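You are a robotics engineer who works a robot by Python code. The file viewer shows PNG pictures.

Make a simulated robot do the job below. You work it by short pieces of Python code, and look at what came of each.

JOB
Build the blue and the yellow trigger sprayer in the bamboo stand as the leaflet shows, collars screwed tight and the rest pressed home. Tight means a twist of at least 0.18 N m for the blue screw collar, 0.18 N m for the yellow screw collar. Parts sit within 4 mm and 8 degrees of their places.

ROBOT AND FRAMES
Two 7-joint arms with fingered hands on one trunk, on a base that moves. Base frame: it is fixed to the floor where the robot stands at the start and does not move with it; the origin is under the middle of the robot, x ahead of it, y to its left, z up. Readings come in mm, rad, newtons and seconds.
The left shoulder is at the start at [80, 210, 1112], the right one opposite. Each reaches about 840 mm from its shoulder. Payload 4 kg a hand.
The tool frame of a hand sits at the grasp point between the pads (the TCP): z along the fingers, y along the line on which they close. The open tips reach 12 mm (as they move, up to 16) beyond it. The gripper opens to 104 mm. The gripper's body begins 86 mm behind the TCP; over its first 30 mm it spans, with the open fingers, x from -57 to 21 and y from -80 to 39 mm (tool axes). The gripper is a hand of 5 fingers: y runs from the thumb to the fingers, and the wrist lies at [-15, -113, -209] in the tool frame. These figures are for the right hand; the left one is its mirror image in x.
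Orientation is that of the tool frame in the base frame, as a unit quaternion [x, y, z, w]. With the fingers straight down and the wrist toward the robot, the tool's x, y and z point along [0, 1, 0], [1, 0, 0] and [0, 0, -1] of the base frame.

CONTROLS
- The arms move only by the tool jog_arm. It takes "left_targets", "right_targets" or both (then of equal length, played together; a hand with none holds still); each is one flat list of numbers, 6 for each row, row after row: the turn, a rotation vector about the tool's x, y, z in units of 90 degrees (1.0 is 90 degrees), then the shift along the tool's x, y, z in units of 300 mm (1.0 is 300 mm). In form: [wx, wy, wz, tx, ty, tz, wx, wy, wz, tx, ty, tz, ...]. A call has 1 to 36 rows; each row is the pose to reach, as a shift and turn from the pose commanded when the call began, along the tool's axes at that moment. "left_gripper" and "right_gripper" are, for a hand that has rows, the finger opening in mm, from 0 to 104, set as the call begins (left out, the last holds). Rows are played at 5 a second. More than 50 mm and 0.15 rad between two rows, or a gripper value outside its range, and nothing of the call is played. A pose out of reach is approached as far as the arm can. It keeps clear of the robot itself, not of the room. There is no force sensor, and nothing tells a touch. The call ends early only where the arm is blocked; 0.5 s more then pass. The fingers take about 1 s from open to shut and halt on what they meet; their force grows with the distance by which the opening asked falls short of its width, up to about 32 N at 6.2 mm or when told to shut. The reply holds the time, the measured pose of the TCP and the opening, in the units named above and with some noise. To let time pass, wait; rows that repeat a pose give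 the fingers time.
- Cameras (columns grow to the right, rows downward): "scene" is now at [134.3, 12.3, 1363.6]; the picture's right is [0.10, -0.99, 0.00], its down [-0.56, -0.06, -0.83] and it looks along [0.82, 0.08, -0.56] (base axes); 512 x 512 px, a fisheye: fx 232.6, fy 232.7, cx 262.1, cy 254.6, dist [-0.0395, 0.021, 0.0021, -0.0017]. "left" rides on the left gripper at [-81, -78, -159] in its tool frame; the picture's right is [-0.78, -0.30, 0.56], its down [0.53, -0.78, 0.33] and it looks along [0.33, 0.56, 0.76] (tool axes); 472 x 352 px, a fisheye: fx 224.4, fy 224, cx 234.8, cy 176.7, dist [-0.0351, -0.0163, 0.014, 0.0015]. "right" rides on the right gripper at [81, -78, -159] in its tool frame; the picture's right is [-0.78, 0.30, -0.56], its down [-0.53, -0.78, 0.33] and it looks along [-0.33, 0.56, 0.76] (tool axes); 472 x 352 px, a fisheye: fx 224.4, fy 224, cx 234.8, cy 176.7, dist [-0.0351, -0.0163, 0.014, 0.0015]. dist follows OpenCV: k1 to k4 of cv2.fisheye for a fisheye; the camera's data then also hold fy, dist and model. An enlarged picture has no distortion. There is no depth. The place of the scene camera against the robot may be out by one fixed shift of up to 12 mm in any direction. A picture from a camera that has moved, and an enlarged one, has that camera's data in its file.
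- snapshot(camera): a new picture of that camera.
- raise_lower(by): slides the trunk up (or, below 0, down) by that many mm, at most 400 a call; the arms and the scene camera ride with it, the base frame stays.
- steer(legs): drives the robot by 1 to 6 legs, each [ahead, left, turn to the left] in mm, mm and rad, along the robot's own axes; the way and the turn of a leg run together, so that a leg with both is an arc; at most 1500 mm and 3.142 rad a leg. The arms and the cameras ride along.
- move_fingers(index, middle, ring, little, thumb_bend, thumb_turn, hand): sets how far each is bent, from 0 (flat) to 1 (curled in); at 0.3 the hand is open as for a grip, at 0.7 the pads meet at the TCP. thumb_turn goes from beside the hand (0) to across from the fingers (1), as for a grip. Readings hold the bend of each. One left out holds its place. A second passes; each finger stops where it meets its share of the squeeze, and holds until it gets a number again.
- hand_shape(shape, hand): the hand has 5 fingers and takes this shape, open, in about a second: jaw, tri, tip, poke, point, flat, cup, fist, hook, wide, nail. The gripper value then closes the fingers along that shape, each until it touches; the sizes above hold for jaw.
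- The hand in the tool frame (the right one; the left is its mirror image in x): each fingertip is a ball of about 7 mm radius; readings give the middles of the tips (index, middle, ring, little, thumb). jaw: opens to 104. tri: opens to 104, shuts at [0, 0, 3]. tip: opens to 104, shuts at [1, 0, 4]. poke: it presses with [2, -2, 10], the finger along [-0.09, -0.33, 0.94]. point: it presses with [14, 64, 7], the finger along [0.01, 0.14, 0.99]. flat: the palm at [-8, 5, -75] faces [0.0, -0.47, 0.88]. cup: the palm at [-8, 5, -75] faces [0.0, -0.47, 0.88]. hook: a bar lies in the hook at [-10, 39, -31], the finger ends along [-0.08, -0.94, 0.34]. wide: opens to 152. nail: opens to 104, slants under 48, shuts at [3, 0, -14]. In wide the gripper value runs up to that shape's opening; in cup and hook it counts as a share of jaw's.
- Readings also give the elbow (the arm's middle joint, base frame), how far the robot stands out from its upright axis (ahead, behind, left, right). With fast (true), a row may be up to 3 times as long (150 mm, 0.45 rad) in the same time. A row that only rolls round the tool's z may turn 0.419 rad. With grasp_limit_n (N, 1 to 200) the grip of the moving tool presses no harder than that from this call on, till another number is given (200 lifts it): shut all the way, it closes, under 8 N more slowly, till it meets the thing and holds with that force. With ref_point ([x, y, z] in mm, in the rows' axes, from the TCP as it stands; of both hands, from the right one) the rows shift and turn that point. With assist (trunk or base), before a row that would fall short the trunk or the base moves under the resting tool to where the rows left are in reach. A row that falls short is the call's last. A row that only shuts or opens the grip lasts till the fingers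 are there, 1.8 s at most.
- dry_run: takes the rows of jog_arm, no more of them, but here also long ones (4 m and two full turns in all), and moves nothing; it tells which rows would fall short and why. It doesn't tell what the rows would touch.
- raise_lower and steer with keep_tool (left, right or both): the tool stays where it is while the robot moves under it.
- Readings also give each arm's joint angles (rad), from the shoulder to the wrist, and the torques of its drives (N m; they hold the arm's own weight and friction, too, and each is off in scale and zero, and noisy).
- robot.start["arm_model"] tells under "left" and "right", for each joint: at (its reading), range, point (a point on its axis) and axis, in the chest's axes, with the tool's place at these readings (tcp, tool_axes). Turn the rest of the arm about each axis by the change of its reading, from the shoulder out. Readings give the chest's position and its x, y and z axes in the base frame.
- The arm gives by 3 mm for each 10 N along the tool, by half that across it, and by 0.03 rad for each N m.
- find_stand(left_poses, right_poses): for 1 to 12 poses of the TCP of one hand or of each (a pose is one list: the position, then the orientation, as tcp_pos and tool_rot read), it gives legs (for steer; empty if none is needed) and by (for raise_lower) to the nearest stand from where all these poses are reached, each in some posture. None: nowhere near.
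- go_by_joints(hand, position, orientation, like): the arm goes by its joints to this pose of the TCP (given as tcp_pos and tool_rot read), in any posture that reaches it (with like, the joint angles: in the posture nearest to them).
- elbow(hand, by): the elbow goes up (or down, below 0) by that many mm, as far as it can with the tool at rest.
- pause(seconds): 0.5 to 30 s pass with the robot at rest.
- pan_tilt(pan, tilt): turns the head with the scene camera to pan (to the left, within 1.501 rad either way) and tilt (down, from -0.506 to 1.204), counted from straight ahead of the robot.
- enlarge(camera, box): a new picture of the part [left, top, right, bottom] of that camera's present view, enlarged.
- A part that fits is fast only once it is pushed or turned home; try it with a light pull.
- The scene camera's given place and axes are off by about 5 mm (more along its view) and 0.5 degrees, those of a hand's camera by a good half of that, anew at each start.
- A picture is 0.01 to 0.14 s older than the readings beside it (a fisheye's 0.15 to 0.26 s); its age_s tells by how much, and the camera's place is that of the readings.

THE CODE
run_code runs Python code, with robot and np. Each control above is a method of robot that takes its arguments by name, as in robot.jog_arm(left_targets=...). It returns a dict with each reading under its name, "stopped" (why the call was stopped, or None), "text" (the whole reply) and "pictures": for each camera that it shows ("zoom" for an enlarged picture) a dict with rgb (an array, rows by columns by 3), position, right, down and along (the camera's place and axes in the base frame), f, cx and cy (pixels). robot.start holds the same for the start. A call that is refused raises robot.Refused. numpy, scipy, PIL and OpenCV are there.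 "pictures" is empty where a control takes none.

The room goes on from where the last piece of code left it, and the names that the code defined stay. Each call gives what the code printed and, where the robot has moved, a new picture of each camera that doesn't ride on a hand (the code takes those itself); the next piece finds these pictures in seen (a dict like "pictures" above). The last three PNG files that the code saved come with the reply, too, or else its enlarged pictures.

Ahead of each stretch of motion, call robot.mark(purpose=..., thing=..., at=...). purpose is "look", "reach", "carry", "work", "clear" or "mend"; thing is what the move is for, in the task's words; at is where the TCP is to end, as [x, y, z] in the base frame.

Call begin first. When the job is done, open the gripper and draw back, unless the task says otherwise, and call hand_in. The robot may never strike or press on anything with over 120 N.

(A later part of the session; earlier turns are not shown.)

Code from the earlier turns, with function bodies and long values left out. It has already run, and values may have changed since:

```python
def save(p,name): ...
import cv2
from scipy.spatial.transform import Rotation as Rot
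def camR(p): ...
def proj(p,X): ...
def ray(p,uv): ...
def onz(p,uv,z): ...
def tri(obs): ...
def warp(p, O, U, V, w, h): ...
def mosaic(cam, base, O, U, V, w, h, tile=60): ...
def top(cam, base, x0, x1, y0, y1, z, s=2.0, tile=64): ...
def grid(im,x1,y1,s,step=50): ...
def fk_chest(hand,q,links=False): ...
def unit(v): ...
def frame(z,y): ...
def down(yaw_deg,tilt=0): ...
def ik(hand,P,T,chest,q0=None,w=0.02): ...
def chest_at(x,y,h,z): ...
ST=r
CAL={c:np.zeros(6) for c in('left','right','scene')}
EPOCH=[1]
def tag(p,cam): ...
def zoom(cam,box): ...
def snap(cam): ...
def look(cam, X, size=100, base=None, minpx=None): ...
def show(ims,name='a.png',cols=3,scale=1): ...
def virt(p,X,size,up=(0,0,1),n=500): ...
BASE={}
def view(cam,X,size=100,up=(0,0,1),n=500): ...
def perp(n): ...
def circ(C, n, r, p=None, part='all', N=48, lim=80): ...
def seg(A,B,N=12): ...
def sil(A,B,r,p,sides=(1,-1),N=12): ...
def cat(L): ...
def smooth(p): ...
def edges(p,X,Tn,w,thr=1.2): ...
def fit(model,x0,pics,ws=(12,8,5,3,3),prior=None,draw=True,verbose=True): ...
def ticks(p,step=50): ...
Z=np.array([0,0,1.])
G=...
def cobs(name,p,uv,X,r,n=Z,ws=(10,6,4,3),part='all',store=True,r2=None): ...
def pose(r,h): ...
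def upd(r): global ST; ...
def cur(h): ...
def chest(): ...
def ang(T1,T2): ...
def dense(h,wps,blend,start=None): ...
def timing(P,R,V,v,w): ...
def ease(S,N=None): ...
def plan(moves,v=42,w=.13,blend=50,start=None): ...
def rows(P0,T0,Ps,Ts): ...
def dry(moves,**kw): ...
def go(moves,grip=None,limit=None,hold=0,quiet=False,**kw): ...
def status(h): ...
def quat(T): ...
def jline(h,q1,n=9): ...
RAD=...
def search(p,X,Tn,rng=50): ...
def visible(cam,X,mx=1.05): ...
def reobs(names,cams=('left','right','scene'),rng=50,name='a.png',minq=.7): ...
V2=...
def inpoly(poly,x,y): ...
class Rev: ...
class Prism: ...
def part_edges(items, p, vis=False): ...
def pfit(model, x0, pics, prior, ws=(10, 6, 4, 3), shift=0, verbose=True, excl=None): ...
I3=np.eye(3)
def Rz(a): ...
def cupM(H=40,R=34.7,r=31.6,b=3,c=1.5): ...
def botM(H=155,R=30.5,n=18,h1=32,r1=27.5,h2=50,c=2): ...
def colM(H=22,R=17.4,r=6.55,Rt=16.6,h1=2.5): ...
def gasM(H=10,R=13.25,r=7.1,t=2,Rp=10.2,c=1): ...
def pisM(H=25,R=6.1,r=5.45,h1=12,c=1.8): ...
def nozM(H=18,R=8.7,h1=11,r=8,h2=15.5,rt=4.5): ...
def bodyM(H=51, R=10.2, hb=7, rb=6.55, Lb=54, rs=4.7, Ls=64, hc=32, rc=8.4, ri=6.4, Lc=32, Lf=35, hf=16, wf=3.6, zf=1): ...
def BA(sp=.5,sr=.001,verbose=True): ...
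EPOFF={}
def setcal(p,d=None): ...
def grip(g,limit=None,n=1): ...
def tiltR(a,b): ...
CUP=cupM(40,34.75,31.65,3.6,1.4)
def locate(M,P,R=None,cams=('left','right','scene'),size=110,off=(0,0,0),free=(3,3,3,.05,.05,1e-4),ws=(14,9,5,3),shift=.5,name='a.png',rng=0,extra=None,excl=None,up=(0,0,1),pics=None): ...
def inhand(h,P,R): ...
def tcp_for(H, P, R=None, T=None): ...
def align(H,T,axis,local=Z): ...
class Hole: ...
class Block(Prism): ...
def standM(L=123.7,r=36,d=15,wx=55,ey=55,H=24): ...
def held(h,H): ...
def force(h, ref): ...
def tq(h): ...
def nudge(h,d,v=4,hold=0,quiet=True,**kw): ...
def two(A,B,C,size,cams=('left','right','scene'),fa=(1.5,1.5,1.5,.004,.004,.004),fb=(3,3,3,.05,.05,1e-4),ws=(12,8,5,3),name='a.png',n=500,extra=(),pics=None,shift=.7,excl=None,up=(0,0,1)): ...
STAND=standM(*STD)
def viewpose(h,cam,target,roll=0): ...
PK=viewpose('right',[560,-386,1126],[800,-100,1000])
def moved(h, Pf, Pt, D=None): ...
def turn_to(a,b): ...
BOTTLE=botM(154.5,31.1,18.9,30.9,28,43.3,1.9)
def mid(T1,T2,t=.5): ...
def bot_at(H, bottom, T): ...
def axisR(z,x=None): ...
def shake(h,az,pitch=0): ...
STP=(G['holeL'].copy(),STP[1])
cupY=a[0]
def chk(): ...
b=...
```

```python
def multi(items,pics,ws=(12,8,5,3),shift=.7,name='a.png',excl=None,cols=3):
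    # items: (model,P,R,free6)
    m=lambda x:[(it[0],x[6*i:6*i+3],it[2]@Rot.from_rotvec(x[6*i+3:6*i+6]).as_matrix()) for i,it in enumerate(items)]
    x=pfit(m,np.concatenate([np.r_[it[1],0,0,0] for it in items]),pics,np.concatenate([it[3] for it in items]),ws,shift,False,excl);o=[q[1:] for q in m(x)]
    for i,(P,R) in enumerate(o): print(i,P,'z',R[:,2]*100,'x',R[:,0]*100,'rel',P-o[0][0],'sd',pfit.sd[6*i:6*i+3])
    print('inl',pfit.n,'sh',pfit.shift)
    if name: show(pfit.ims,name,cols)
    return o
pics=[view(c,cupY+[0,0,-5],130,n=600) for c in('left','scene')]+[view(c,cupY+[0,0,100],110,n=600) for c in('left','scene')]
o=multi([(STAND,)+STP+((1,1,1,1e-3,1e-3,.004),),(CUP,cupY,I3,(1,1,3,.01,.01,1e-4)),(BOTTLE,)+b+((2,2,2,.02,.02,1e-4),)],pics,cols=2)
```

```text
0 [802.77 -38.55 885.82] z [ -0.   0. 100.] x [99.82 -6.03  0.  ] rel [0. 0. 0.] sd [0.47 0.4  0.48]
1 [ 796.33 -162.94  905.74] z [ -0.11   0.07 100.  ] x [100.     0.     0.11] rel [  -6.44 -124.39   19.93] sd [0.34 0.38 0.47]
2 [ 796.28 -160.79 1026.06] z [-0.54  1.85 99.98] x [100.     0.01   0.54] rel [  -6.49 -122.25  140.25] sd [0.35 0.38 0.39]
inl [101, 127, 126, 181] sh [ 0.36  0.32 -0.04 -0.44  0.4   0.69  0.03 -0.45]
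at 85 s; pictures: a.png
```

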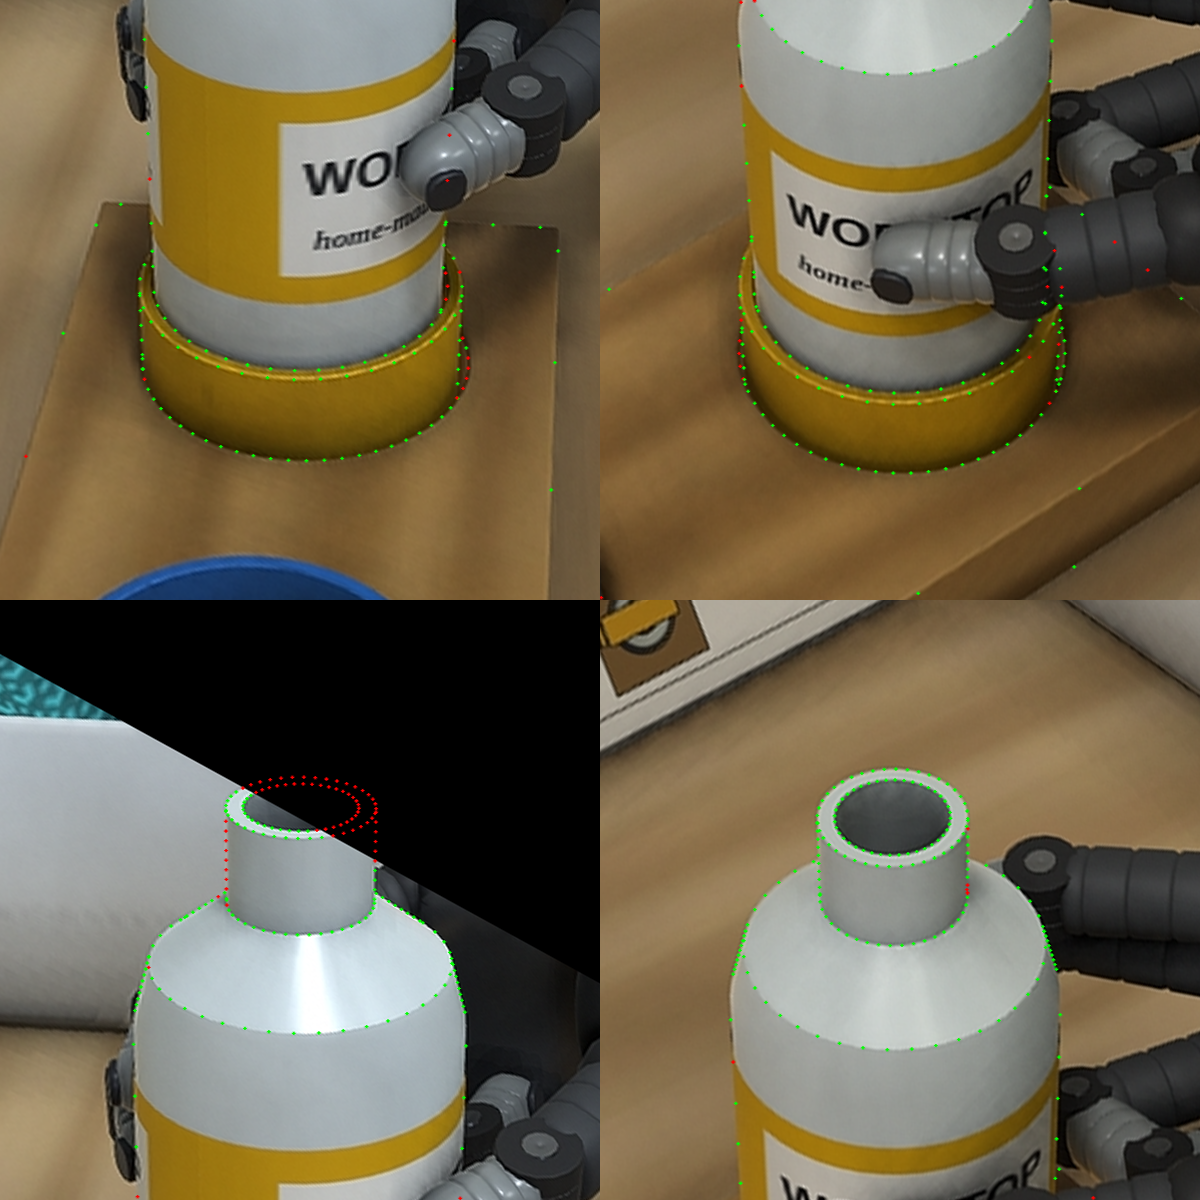

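```python
robot.mark(purpose='clear',thing='yellow bottle',at=PK[0].tolist())
nudge('right',[0,-1,-4],v=3)
grip({'right':92})
P,T=cur('right')
mv={'right':[(P-T[:,2]*70+[0,0,25],T),PK]};go(mv,blend=40)
robot.mark(purpose='reach',thing='blue bottle',at=(G['bneck']-[0,0,46]).tolist())
P,R=locate(BOTTLE,G['bneck'],cams=('left','scene'),off=(0,0,-25),size=100,free=(3,3,3,1e-4,1e-4,1e-4),shift=.8);inhand('left',P,R);X=P
go({'left':[(X+[0,0,10],down(-55)),(X-[0,0,46],down(-55),14)]},grip={'left':86})
grip({'left':48})
P,R=locate(BOTTLE,X,off=(0,0,-70),size=200,shift=.8,name='b.png');HL=inhand('left',P,R)
```

```text
right moved [-0.3 -2.  -4. ] dF [2.35 0.46 0.4 ] t 85.6
right t 87.1 open 92.8 tips [[9.1, 53.9, 3.5], [-8.0, 53.0, 3.5], [-25.0, -5.8, -58.0], [-36.0, -8.0, -61.8], [0.3, -54.9, 2.7]] at [797.4, -165.6, 951.3]
right t 91.2 rows 15 at [ 733.6 -313.1 1082.6] err [-1.09 -1.32  0.18] rot [ 6.22 -1.29  2.04] open 91.5
loc [ 890.5   256.03 1017.9 ] sd [0.54 0.56 0.4 ] zaxis [ -0.   0. 100.] xaxis [100.   0.   0.] inl [186, 175] sh [ 0.5  -0.17 -0.47  0.  ]
 in hand [-1.84 -1.95 36.81] z [  -0.19   -0.06 -100.  ] x [82.   57.23 -0.19]
left t 92.9 rows 6 at [890.7 256.1 970.9] err [ 0.2   0.07 -1.  ] rot [-0.6   1.91 -1.52] open 84.7
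left t 94.4 open 48.0 tips [[-9.3, 34.5, 3.7], [9.3, 35.9, 3.9], [24.5, -6.8, -61.4], [36.3, -7.5, -67.7], [-0.3, -32.4, 3.0]] at [890.7, 256.1, 971.2]
loc [ 891.85  255.19 1017.26] sd [0.51 0.52 0.43] zaxis [ -0.39   0.01 100.  ] xaxis [100.     0.     0.39] inl [138, 171, 194] sh [ 0.05  0.19 -0.37 -0.54  0.62  0.04]
 in hand [  0.33   1.38 -46.06] z [  -0.51   -0.29 -100.  ] x [82.   57.23 -0.58]
at 94 s; pictures: scene, a.png, b.png
```

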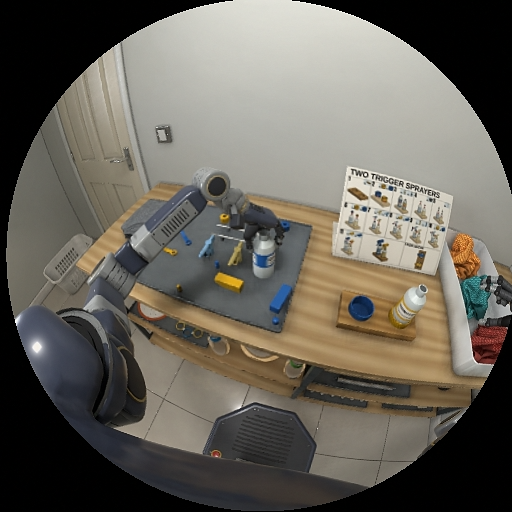

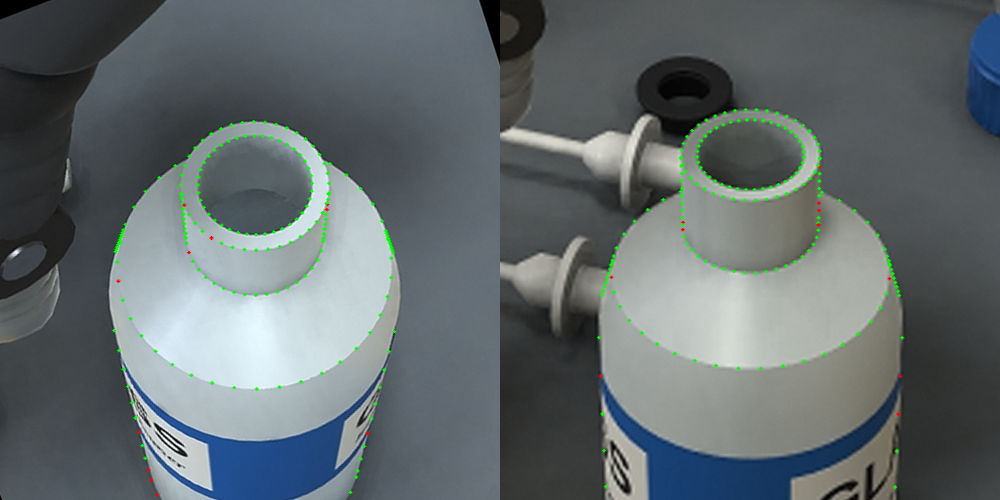

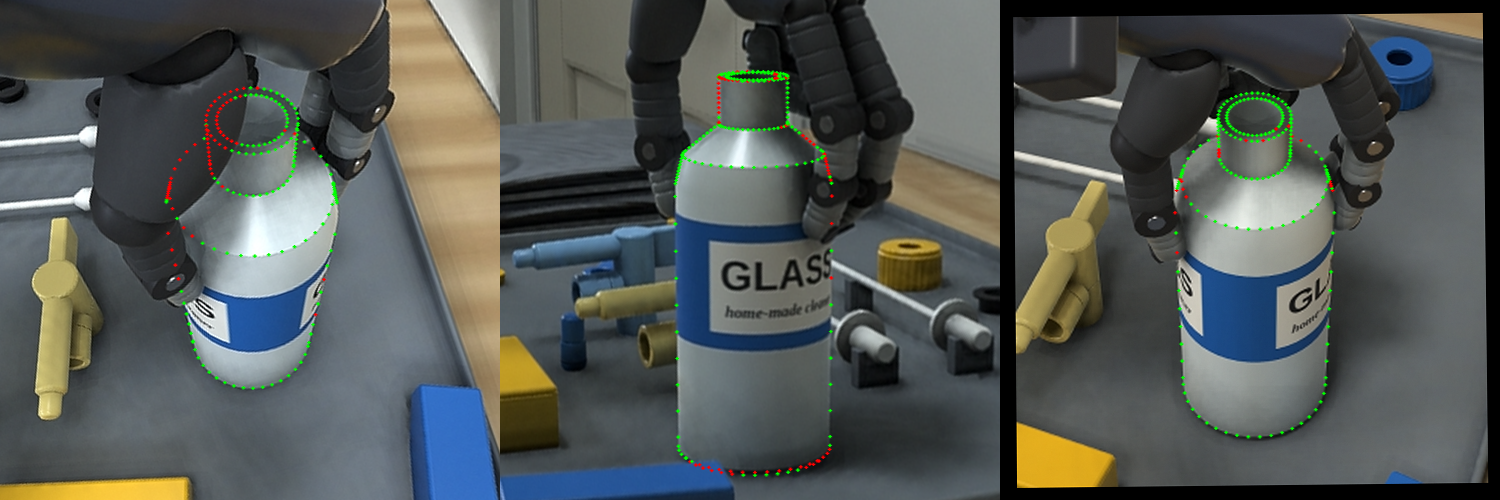

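```python
cupB=G['bc2'].copy()
P,T=cur('left');Pt,Tt=bot_at(HL,cupB+[0,0,12],down(-50))
robot.mark(purpose='carry',thing='blue bottle',at=(Pt-[0,0,48]).tolist())
go({'left':[(P+[0,-8,72],T,25),(Pt+[8,25,22],Tt),(Pt,Tt,10)]},v=36);status('left')
P,R=held('left',HL)
a,b=two((CUP,cupB,I3),(BOTTLE,P,R),cupB+[0,0,70],240,n=600,ws=(18,12,8,5,3),extra=[(STAND,)+STP,(BOTTLE,cupY+[0,0,118],I3)],fa=(1.5,1.5,1.5,.003,.003,1e-4));print('foot',b[0]-154.5*b[1][:,2]);inhand('left',*b)
```

```text
left t 98.6 rows 15 at [ 799.4  -38.4 1025.7] err [-0.9  -0.38 -0.98] rot [ 2.2  -3.19 -2.13] open 51.6
left tri open 51.6 bend [0.48, 0.49, 1.0, 1.0, 0.52, 1.0] 
 tips [[-9.3, 34.5, 3.7], [9.5, 34.1, 4.0], [25.3, -4.6, -66.0], [36.7, -7.1, -70.2], [0.5, -33.9, 3.1]] 
 q [0.023, 1.447, -1.234, 1.468, 1.065, -1.339, 0.555] tq [0.4, 15.37, 3.81, 1.59, -0.32, 0.59, 0.06] elbow [720.3, 343.5, 1141.7] chest [335.6, 124.1, 1183.8]
A [802.22 -38.95 906.32] z [  0.02  -0.02 100.  ] | B [ 800.08  -38.75 1073.56] z [ 1.07  0.61 99.99] x [99.62  8.65 -1.12] | B-A [ -2.14   0.2  167.24] inl [167, 219, 170] sh [ 0.4   0.27  0.01 -0.15 -0.08 -0.13]
foot [798.43 -39.69 919.07]
 in hand [  0.24   0.59 -47.86] z [  1.09  -0.04 -99.99] x [82.   57.24  0.87]
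at 99 s; pictures: scene, a.png
```

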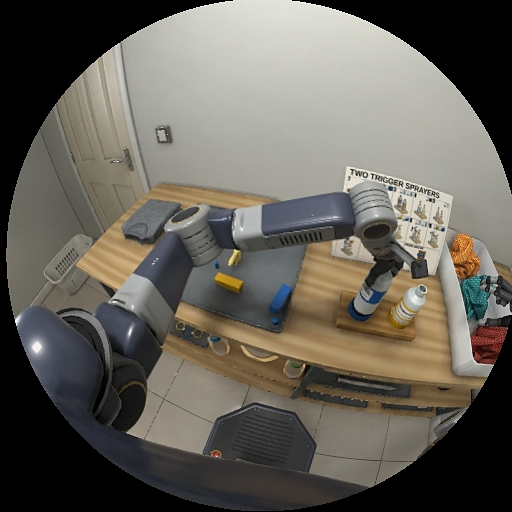

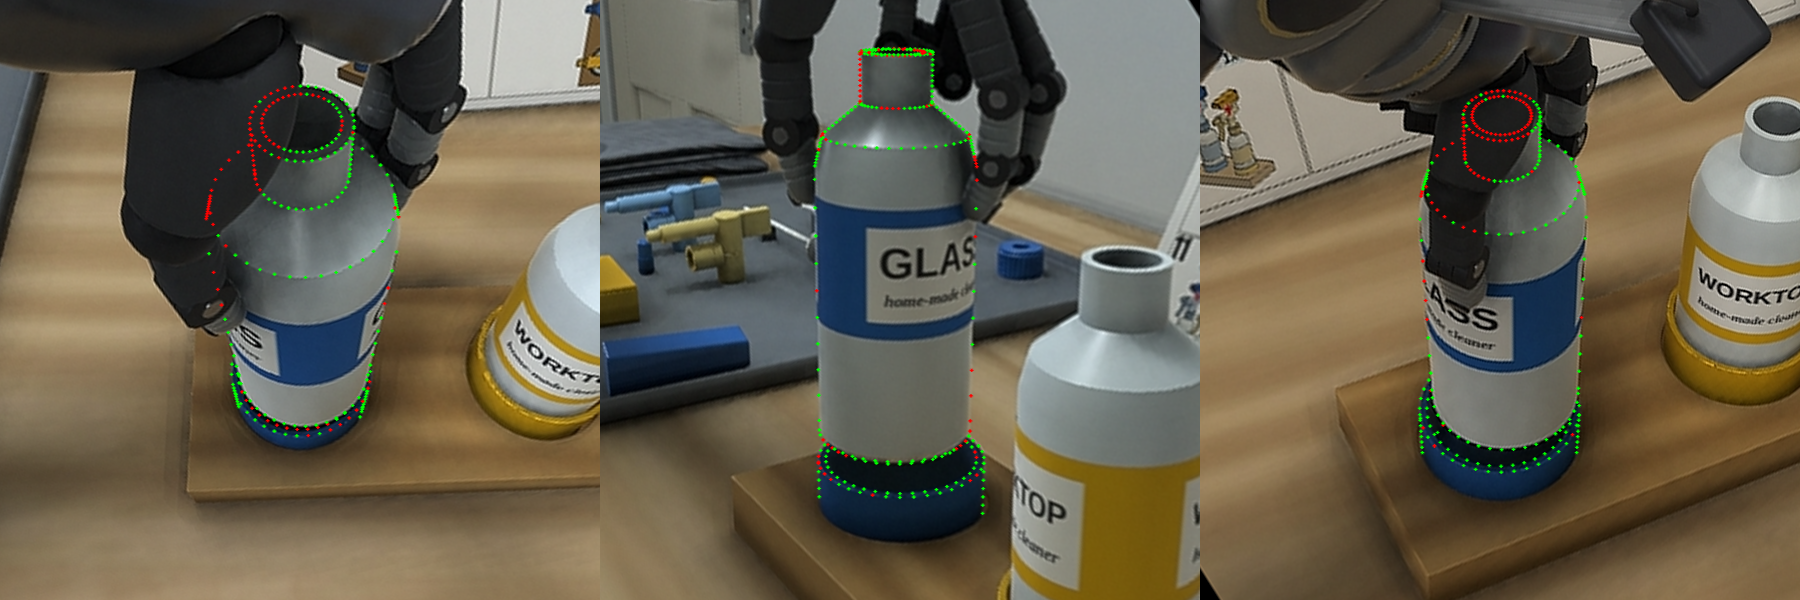

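```python
foot=b[0]-154.5*b[1][:,2];D=turn_to(b[1][:,2],Z);t0=tq('left');cupB=a[0]
go({'left':[moved('left',foot,cupB+[0,0,5],D)+(4,),moved('left',foot,cupB+[0,0,-34],D)+(7,),moved('left',foot,cupB+[0,0,-48],D)+(4,)]},blend=1);print(force('left',t0))
def seat(cup,cams=('left','right','scene'),dz=0):
    pics=[view(c,cup+[0,0,-5],130,n=500) for c in cams]+[view(c,cup+[0,0,100],110,n=500) for c in cams]
    return multi([(STAND,)+STP+((1,1,1,1e-3,1e-3,.004),),(CUP,cup,I3,(1,1,3,.01,.01,1e-4)),(BOTTLE,cup+[0,0,118.3+dz],I3,(2,2,3,.02,.02,1e-4))],pics,ws=(16,12,8,5,3))
o=seat(cupB);inhand('left',*o[2])
```

```text
left t 101.7 rows 13 at [802.8 -38.7 974.3] err [ 0.75 -0.39  9.34] rot [-9.53 -3.33 -0.07] open 53.4
[ 0.62  1.93 14.94]
0 [802.86 -39.21 885.62] z [ -0.     0.01 100.  ] x [99.81 -6.1   0.  ] rel [0. 0. 0.] sd [0.29 0.29 0.36]
1 [801.87 -39.36 905.61] z [  0.12  -0.22 100.  ] x [100.     0.    -0.12] rel [-0.99 -0.15 19.99] sd [0.28 0.29 0.37]
2 [ 801.62  -39.1  1023.87] z [ -0.14   0.17 100.  ] x [100.     0.     0.14] rel [ -1.24   0.11 138.25] sd [0.29 0.29 0.29]
inl [143, 92, 125, 122, 148, 83] sh [ 0.57  0.39 -0.84 -0.8   0.16 -0.38  0.62  0.47 -0.7  -0.44  0.22 -0.36]
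 in hand [ -0.8   -0.   -49.58] z [  0.74   0.68 -99.99] x [76.74 64.11  1.  ]
at 102 s; pictures: scene, a.png
```

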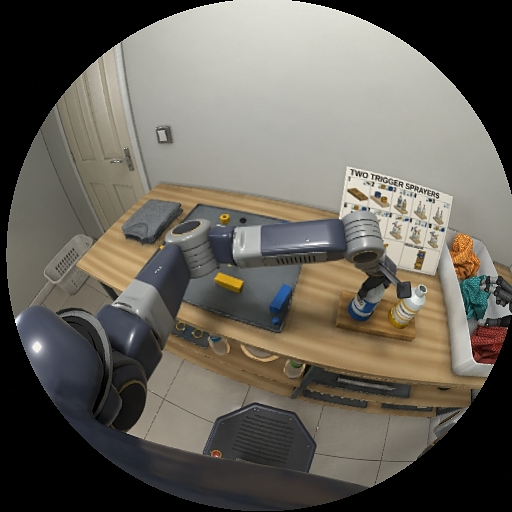

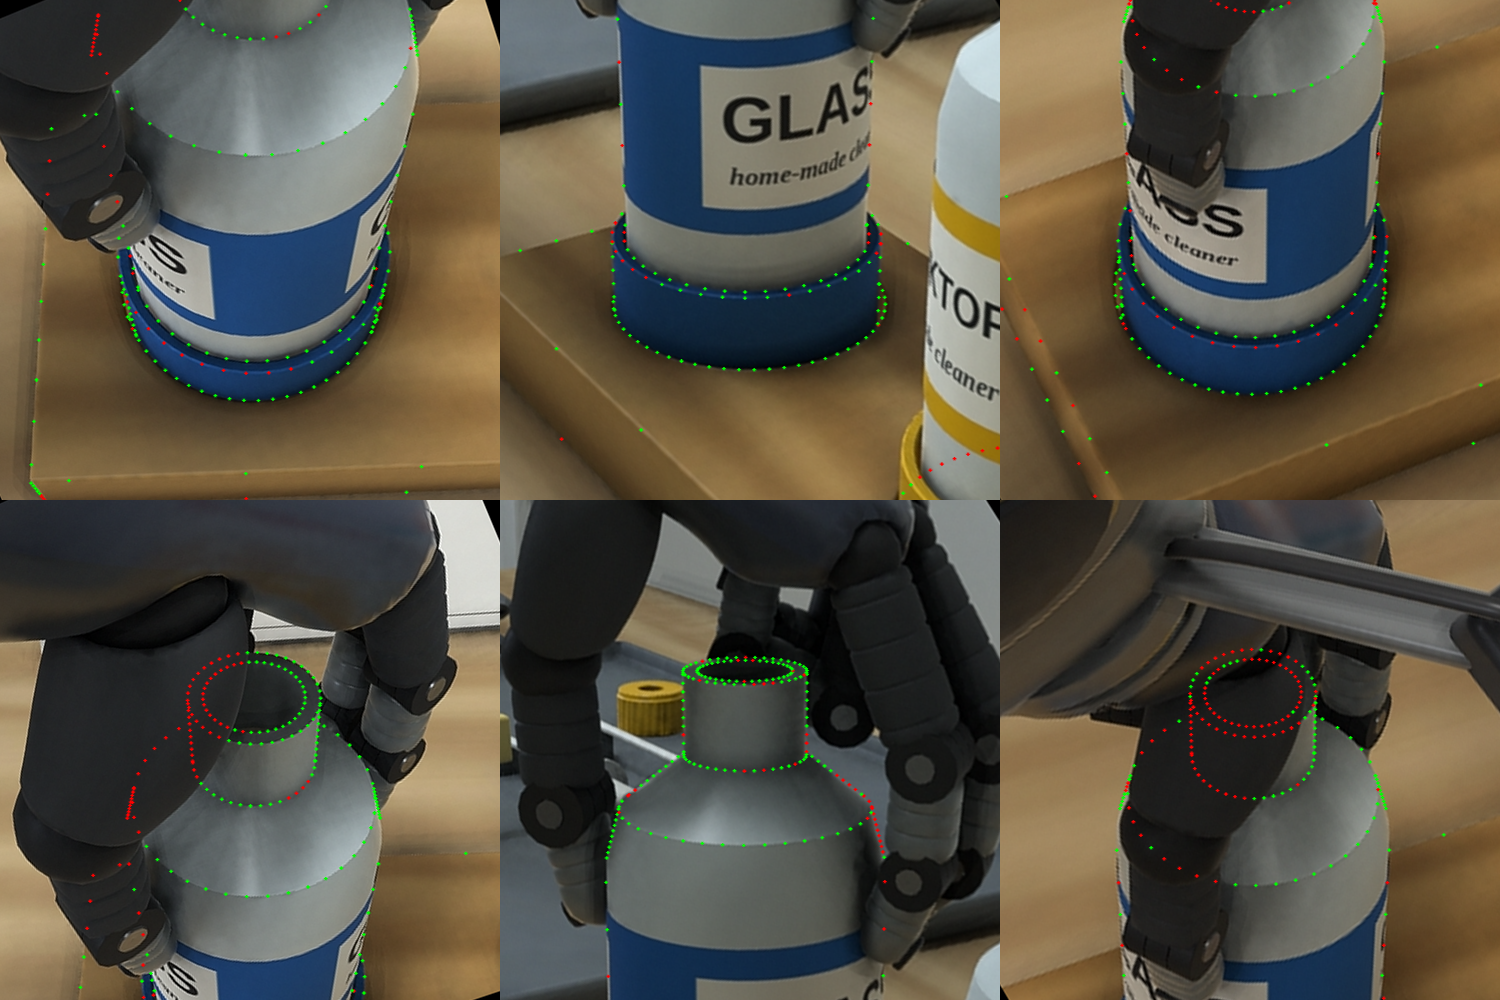

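```python
robot.mark(purpose='work',thing='blue bottle',at=[802,-39,978])
nudge('left',[0,0,13.5],v=4);o=seat(cupB,dz=3.5)
```

```text
left moved [0.1 1.1 5.5] dF [ -0.1   -1.72 -14.69] t 103.1
0 [802.62 -39.27 886.41] z [ -0.     0.01 100.  ] x [99.81 -6.09  0.  ] rel [0. 0. 0.] sd [0.28 0.29 0.36]
1 [801.57 -39.33 906.4 ] z [  0.22  -0.12 100.  ] x [100.     0.    -0.22] rel [-1.06 -0.05 19.99] sd [0.28 0.29 0.38]
2 [ 802.36  -39.33 1027.11] z [ 1.09 -0.05 99.99] x [99.99  0.   -1.09] rel [ -0.26  -0.05 140.7 ] sd [0.29 0.29 0.28]
inl [136, 93, 119, 128, 145, 79] sh [ 0.98 -0.04 -0.86 -0.39 -0.32 -0.14  1.01 -0.11 -0.89 -0.01 -0.13  0.  ]
at 103 s; pictures: scene, a.png
```

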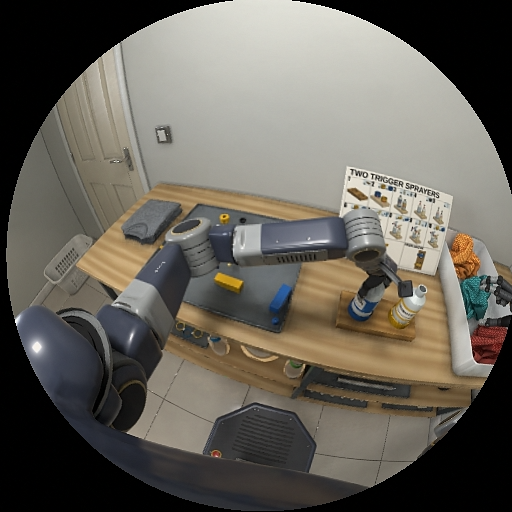

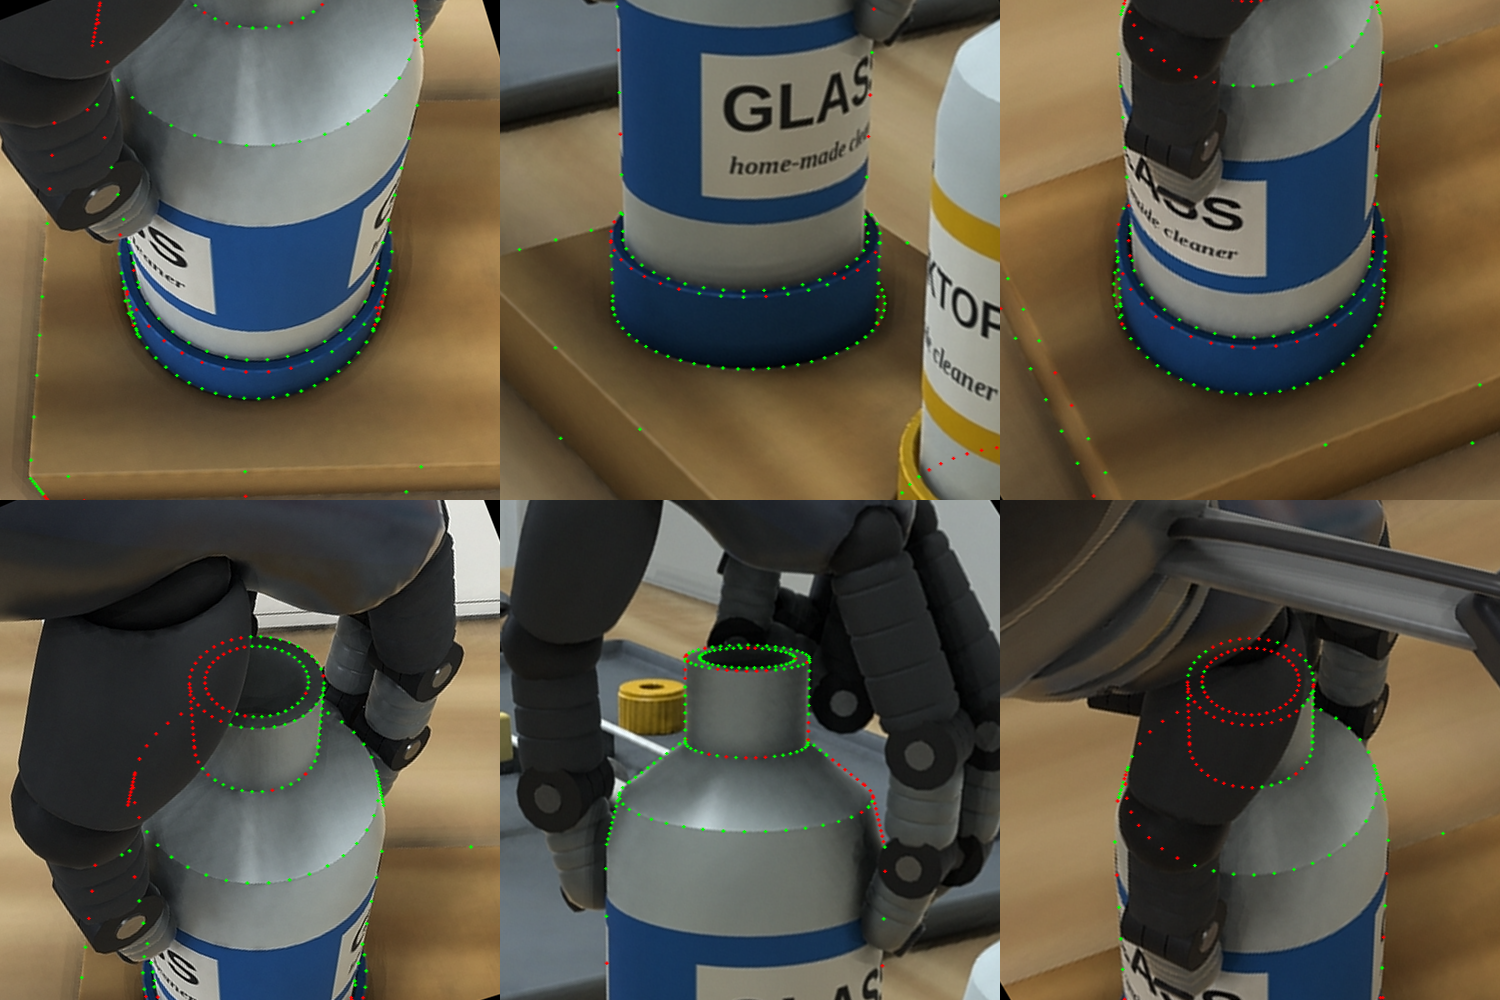

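```python
robot.mark(purpose='clear',thing='blue bottle',at=[802,-39,1060])
nudge('left',[0,0,-3.5],v=3);grip({'left':84})
def tubeM(Ls=24,rs=6.1,R=13.25,t=2.2,rp=6.6,Lp=8,Lc=5,rt=2.3,L=135):
    # origin: underside of the flange; +z toward the stem
    return [Rev([(0,-L),(rt,-L),(rt,-Lp-Lc),(rt+.6,-Lp-Lc),(rp,-Lp),(rp,0),(R,0),(R,t),(rs,t),(rs,t+Ls-1.5),(rs-1.5,t+Ls),(0,t+Ls)],skip=(2,))]
for k in('t1','t2','tubes'):
    for p in V2[k]: setcal(p)
show([ticks(p) for p in V2['t2']+V2['tubes']],'a.png')
print(tri([(V2['t1'][0],(412,212)),(V2['t1'][1],(317,384))]))
```

```text
left moved [ 0.7 -0.4 -3.4] dF [ 0.32 -0.31  0.95] t 104.0
left t 105.5 open 85.5 tips [[-9.0, 48.4, 3.9], [9.2, 48.8, 4.7], [25.1, -6.3, -57.8], [36.2, -8.2, -63.0], [-0.4, -50.1, 3.1]] at [803.2, -38.1, 974.2]
(array([981.43, 299.06, 880.75]), [0.1, 0.1])
at 105 s; pictures: scene, a.png
```

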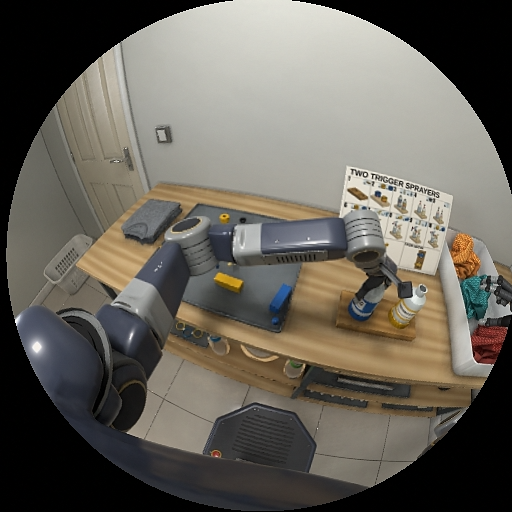

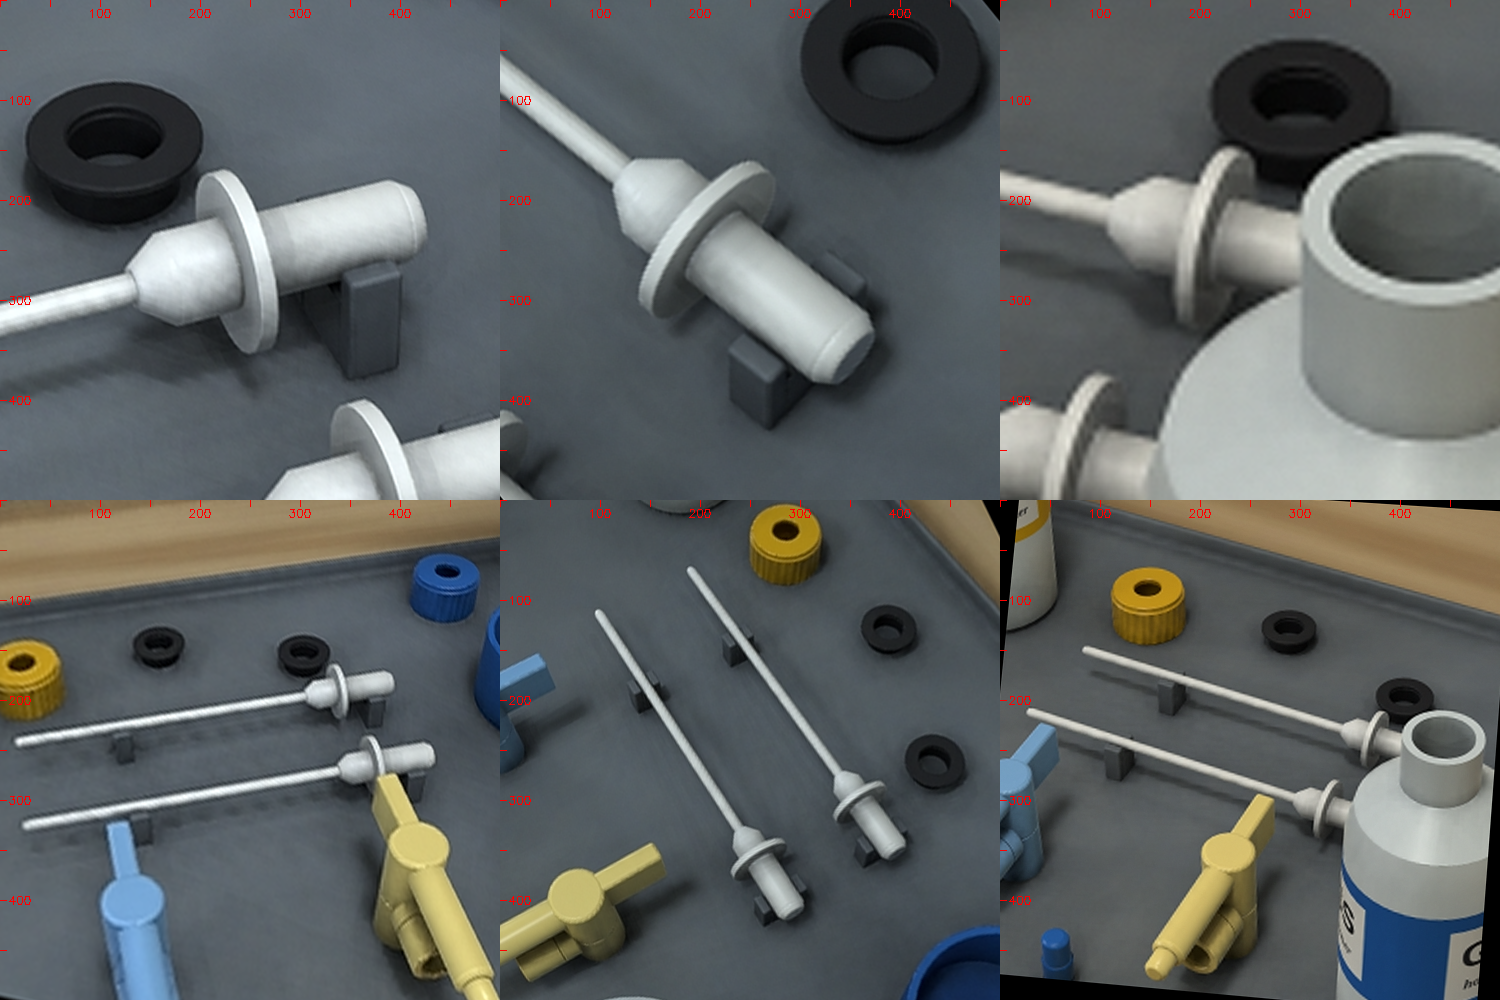

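```python
tp=V2['tubes'];TUB={};ims=[];d0=[24,6.1,13.25,2.2,6.6,8,5,2.3,140]
for k,tip,top in[('t2',[(16,243),(191,69),(85,149)],[(408,212),(352,352)]),('t1',[(23,325),(98,112),(30,212)],[(412,212),(317,384)])]:
    A,e=tri(list(zip(tp,tip)));B,e2=tri(list(zip(V2[k][:2],top)));print(A,e,B,e2,np.linalg.norm(A-B))
    R=axisR(B-A,Z);O=B-R[:,2]*(d0[0]+d0[3])
    x=pfit(lambda x:[(tubeM(*x[5:]),x[:3],R@tiltR(x[3],x[4]))],np.r_[O,0,0,d0],V2[k][:2]+tp,[3]*3+[.03,.03]+[3,1,1,1,1,2,2,1,5],ws=(14,10,6,4,3,3),shift=.3);ims+=pfit.ims;d0=x[5:];TUB[k]=(x[:3],R@tiltR(x[3],x[4]));print(TUB[k][1][:,2])
TUBE=tubeM(*d0);TD=d0;show(ims,'a.png',5,.75)
print('trestle',tri([(V2['t2'][0],(345,270)),(V2['t2'][1],(229,346))]),tri([(V2['t2'][0],(401,263)),(V2['t2'][1],(262,377))]))
```

```text
[1044.89  468.05  880.28] [0.2, 0.2, 0.2] [1031.3   295.41  881.43] [0.0, 0.0] 173.17989087627407
Traceback (most recent call last):
  File "code64", line 6, in <module>
    x=pfit(lambda x:[(tubeM(*x[5:]),x[:3],R@tiltR(x[3],x[4]))],np.r_[O,0,0,d0],V2[k][:2]+tp,[3]*3+[.03,.03]+[3,1,1,1,1,2,2,1,5],ws=(14,10,6,4,3,3),shift=.3);ims+=pfit.ims;d0=x[5:];TUB[k]=(x[:3],R@tiltR(x[3],x[4]));print(TUB[k][1][:,2])
  File "code24", line 65, in pfit
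    r=res(x);J=np.stack([(res(x+np.eye(len(x))[k]*min(pr[k]*.01,.01))-r)/min(pr[k]*.01,.01) for k in range(len(x))],1)
                          ~~~^^^^^^^^^^^^^^^^^^^^^^^^^^^^^^^^^^^^^^^^
  File "code24", line 62, in res
    def res(x): return np.concatenate([((proj(p,XT(x,i)[0][ok])-e[ok])*nn[ok]).sum(1) for i,(p,(e,nn,ok,v)) in enumerate(zip(pics,ob)) if ok.any()])
                                                ~~~~~~~~~~^^^^
IndexError: boolean index did not match indexed array along axis 0; size of axis is 460 but size of corresponding boolean axis is 440
at 105 s; pictures: none, as the robot has not moved
```

```python
def tubeM(Ls=24,rs=6.1,R=13.25,t=2.0,rp=6.6,Lp=8,Lc=5,rt=2.3,L=135):
    return [Rev([(0,-L),(rt,-L),(rt,-Lp-Lc),(rt+.6,-Lp-Lc),(rp,-Lp),(rp,0),(R,0),(R,t),(rs,t),(rs,t+Ls-1.5),(rs-1.5,t+Ls),(0,t+Ls)],skip=(2,),nosil=(6,))]
TUB={};ims=[];d0=[24,6.1,13.25,2.0,6.6,8,5,2.3,146]
for k,tip,top in[('t2',[(16,243),(191,69),(85,149)],[(408,212),(352,352)]),('t1',[(23,325),(98,112),(30,212)],[(412,212),(317,384)])]:
    A,e=tri(list(zip(tp,tip)));B,e2=tri(list(zip(V2[k][:2],top)))
    R=axisR(B-A,Z);O=B-R[:,2]*(d0[0]+d0[3])
    x=pfit(lambda x:[(tubeM(*x[5:]),x[:3],R@tiltR(x[3],x[4]))],np.r_[O,0,0,d0],V2[k][:2]+tp,[3]*3+[.03,.03]+[3,1,1,1,1,2,2,1,5],ws=(14,10,6,4,3,3),shift=.3);ims+=pfit.ims;d0=x[5:];TUB[k]=(x[:3],R@tiltR(x[3],x[4]));print(TUB[k][1][:,2])
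TUBE=tubeM(*d0);TD=d0;show(ims,'a.png',5,.75)
print('trestle',tri([(V2['t2'][0],(345,270)),(V2['t2'][1],(229,346))]),tri([(V2['t2'][0],(401,263)),(V2['t2'][1],(262,377))]))
```

```text
fit [1032.81  320.27  880.95   -0.     -0.     25.45    5.96   12.7    -0.01    6.59   10.05    6.44    2.37  147.99] inl [163, 215, 219, 282, 225] of [285, 330, 285, 330, 330] ('shift', array([ 0.11,  0.21,  0.03,  0.  , -0.11, -0.18, -0.11, -0.09,  0.16,  0.02]))
[-0.08 -1.    0.  ]
fit [983.02 324.15 880.9   -0.    -0.    25.49   5.98  12.61  -0.     6.59  11.47   5.21   2.1  147.89] inl [164, 231, 214, 294, 219] of [287, 328, 287, 328, 329] ('shift', array([ 0.07,  0.19,  0.03,  0.01, -0.12, -0.19, -0.13, -0.03,  0.22,  0.01]))
[-0.08 -1.   -0.  ]
trestle (array([1022.05,  309.42,  882.49]), [0.7, 0.7]) (array([1020.31,  302.42,  883.05]), [0.0, 0.0])
at 105 s; pictures: a.png
```

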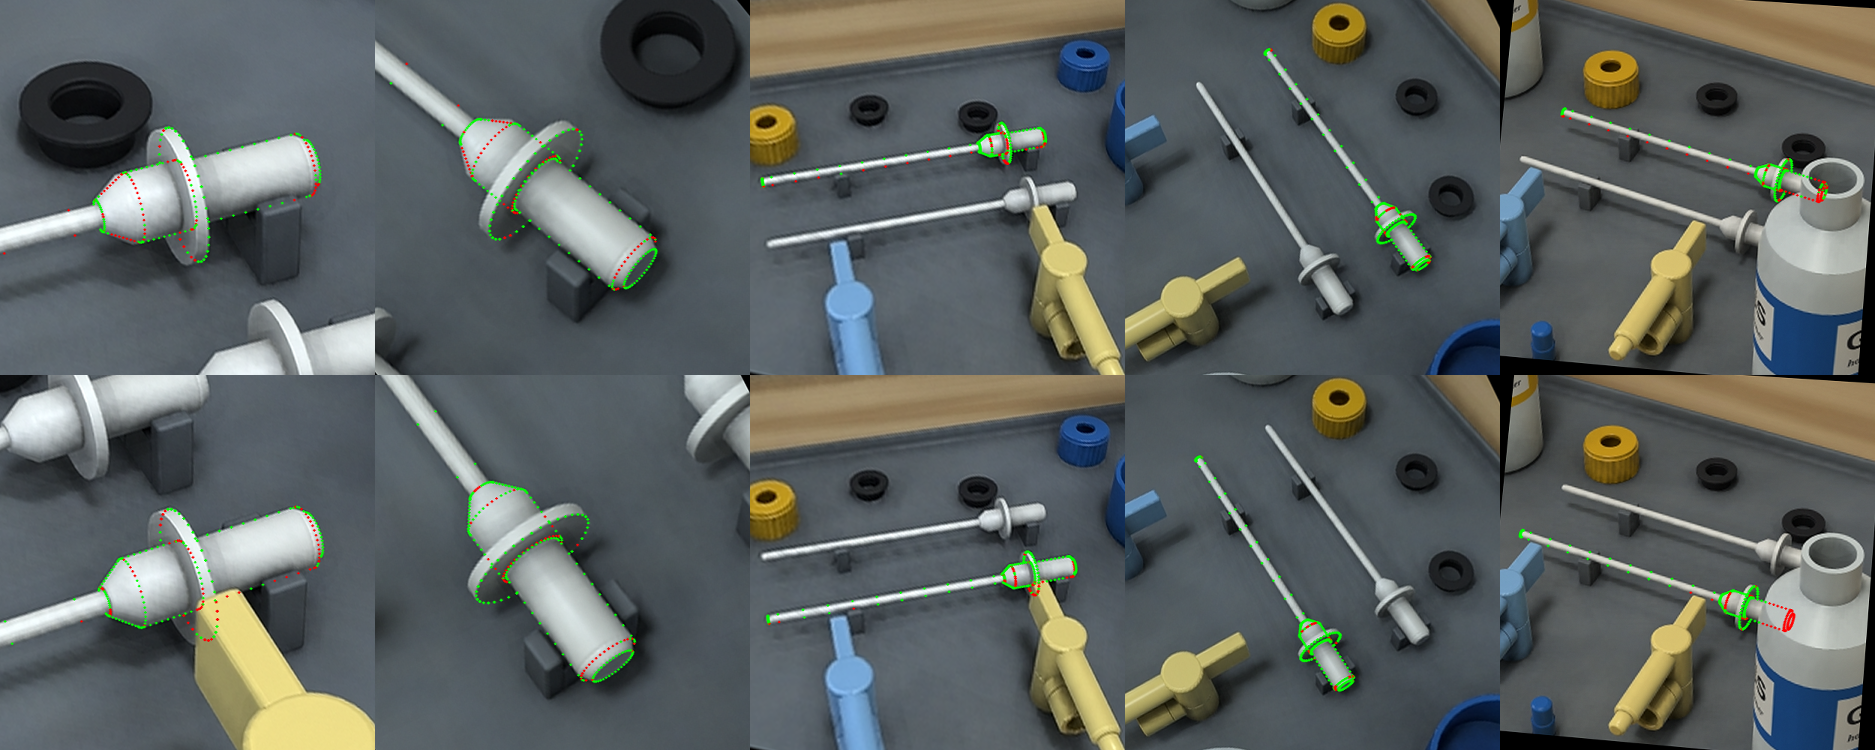

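```python
TUBE=tubeM(25.5,6.0,12.7,2.0,6.6,8.6,5.9,2.25,146);TUB={k:(P-R[:,2]*2,R) for k,(P,R) in TUB.items()}
GASK=gasM(9.5,13.25,7.12,1.6,9.8,.6)
X=G['g1'];P,T=cur('left')
robot.mark(purpose='reach',thing='black seal for the yellow bottle',at=(X+[0,0,3]).tolist())
go({'left':[(P+[0,0,85],T),([880,130,1050],down(-30)),(X+[-25,-20,70],down(5))]})
go({'left':[(X+[0,0,25],down(10),20)]},grip={'left':36});status('left')
P,R=locate(GASK,X,cams=('left','scene'),off=(0,0,-3),size=60,free=(3,3,1.5,1e-4,1e-4,1e-4),shift=.5,rng=20);inhand('left',P,R)
```

```text
left t 109.6 rows 15 at [1082.5  368.4  943.2] err [ 2.03 -0.69  0.6 ] rot [-2.7  -2.95 -3.8 ] open 85.4
left t 110.7 rows 3 at [1104.5  389.3  897.9] err [-0.97  0.21  0.3 ] rot [3.86 4.6  2.43] open 38.3
left tri open 38.3 bend [0.54, 0.56, 0.95, 0.96, 0.54, 1.0] 
 tips [[-8.8, 27.0, 3.9], [8.7, 25.2, 4.8], [25.6, -7.2, -55.0], [35.8, -8.4, -61.7], [-0.2, -27.9, 2.3]] 
 q [0.367, 1.342, -1.168, 0.49, 0.881, -0.942, 0.384] tq [1.0, 19.17, 1.45, 3.85, -0.3, 0.65, 0.09] elbow [693.1, 440.6, 1107.1] chest [336.2, 124.8, 1181.3]
loc [1108.21  389.85  870.5 ] sd [0.49 0.39 0.5 ] zaxis [  0.   0. 100.] xaxis [100.  -0.  -0.] inl [86, 61] sh [-0.04  0.23 -0.05 -0.24]
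 in hand [-0.24  3.85 27.38] z [   0.46   -0.38 -100.  ] x [-17.6   98.44  -0.46]
at 111 s; pictures: scene, a.png
```

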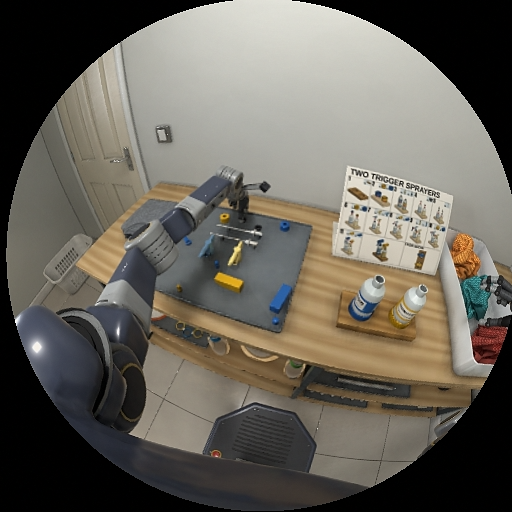

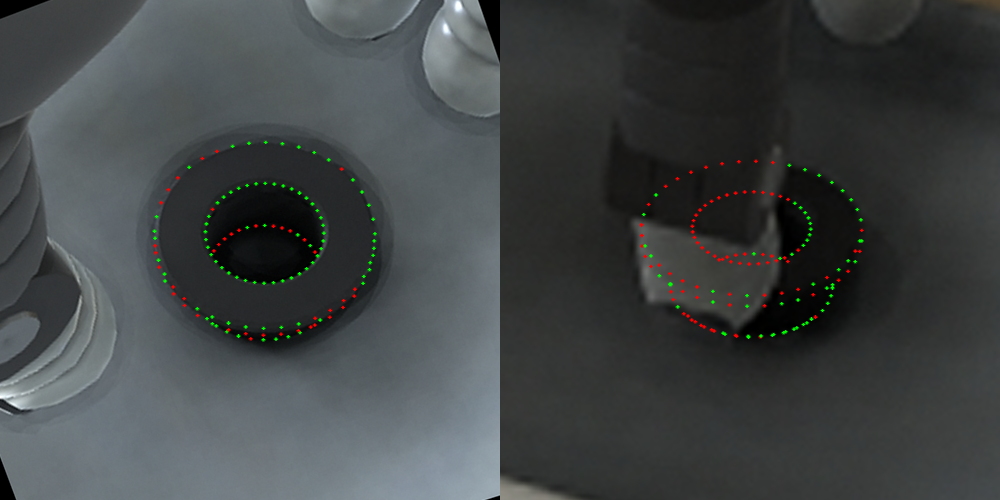

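```python
def tool(h):
    # tool pose as the hand camera's registered pose gives it
    P,T=cur(h)
    if BASE.get(h,{}).get('ep')!=EPOCH[0]: BASE[h]=snap(h)
    b=BASE[h];setcal(b,CAL[h]);p1,R1=b['position'].copy(),camR(b);setcal(b);p2,R2=b['position'],camR(b)
    D=R2.T@R1;return p2+D@(P-p1),D@T
def inhand(h,P,R):
    p,T=tool(h);o=(T.T@(P-p),T.T@R);print(' in hand',o[0],'z',o[1][:,2]*100,'x',o[1][:,0]*100);return o
def offs(): print({k[0]:np.r_[v[:3],v[3:]*1000].round(2).tolist() for k,v in EPOFF.items() if k[1]==EPOCH[0]})
G['nY']=cupY+[0,0,118.3];G['nB']=cupB+[0,0,118.3];RAD['nY']=RAD['nB']=(10.42,13.53)
reobs(['g1','g2','ycol','bcol','btrig','ytrig','nY','nB'],cams=('left','scene'),minq=.7,name='c.png',rng=30)
BA(verbose=False);offs();print(G['g1'],G['g2']);inhand('left',G['g1'],I3)
v=view('left',tool('left')[0],90,n=700);im=v['rgb'].copy();p,T=tool('left')
for t in ST['left_fingertips']:
    c=p+T@np.array(t);uv=proj(v,c)[0];cv2.circle(im,(int(uv[0]),int(uv[1])),int(7*v['f']/np.linalg.norm(c-v['position'])),(255,0,0),1)
show([im],'a.png')
```

```text
g1 left [261.9 246.2] [13.1   7.01] 0.38 0.79
g1 scene [251.5 247.9] [13.26  6.92] 0.65 0.39
g2 left [256.4 237.1] [13.08  7.04] 0.39 0.92
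g2 scene [251.3 247.5] [13.18  7.1 ] 0.45 0.82
ycol left [261.5 239.5] [6.55] 9.00 0.00
ycol scene [251.5 247.1] [6.54] 0.47 0.83
bcol left [233.6 250.5] [6.59] 0.27 0.92
bcol scene [251.3 247. ] [6.49] 0.55 0.92
btrig scene [251.5 247.4] [6.86] 0.30 0.92
ytrig scene [227.3 226. ] [7.82] 0.14 0.15
nY scene [250.7 244.4] [10.37 13.46] 0.10 1.00
nB scene [256.6 254.4] [10.4  13.49] 0.14 1.00
left [ 0.89  3.01 -3.81] [-3.43 -3.25  1.57] sd [0.43 0.42 0.57] [0.73 0.76 0.79]
right [-6.13  0.53  4.28] [-3.38 -1.58  0.85] sd [0.43 0.35 0.61] [0.75 0.7  0.81]
scene [-1.18  4.35  4.84] [-6.56  3.05 -2.19] sd [0.59 0.59 0.73] [0.76 0.83 0.81]
{'left': [-0.45, 0.56, -2.23, -0.81, 0.58, -0.41], 'scene': [-0.06, 0.07, 0.1, -0.23, -0.17, -0.13]}
[1106.25  389.76  872.26] [1076.75  321.73  872.24]
 in hand [ 0.15  3.64 27.29] z [   0.42   -0.47 -100.  ] x [-17.66  98.43  -0.53]
at 111 s; pictures: c.png, a.png
```

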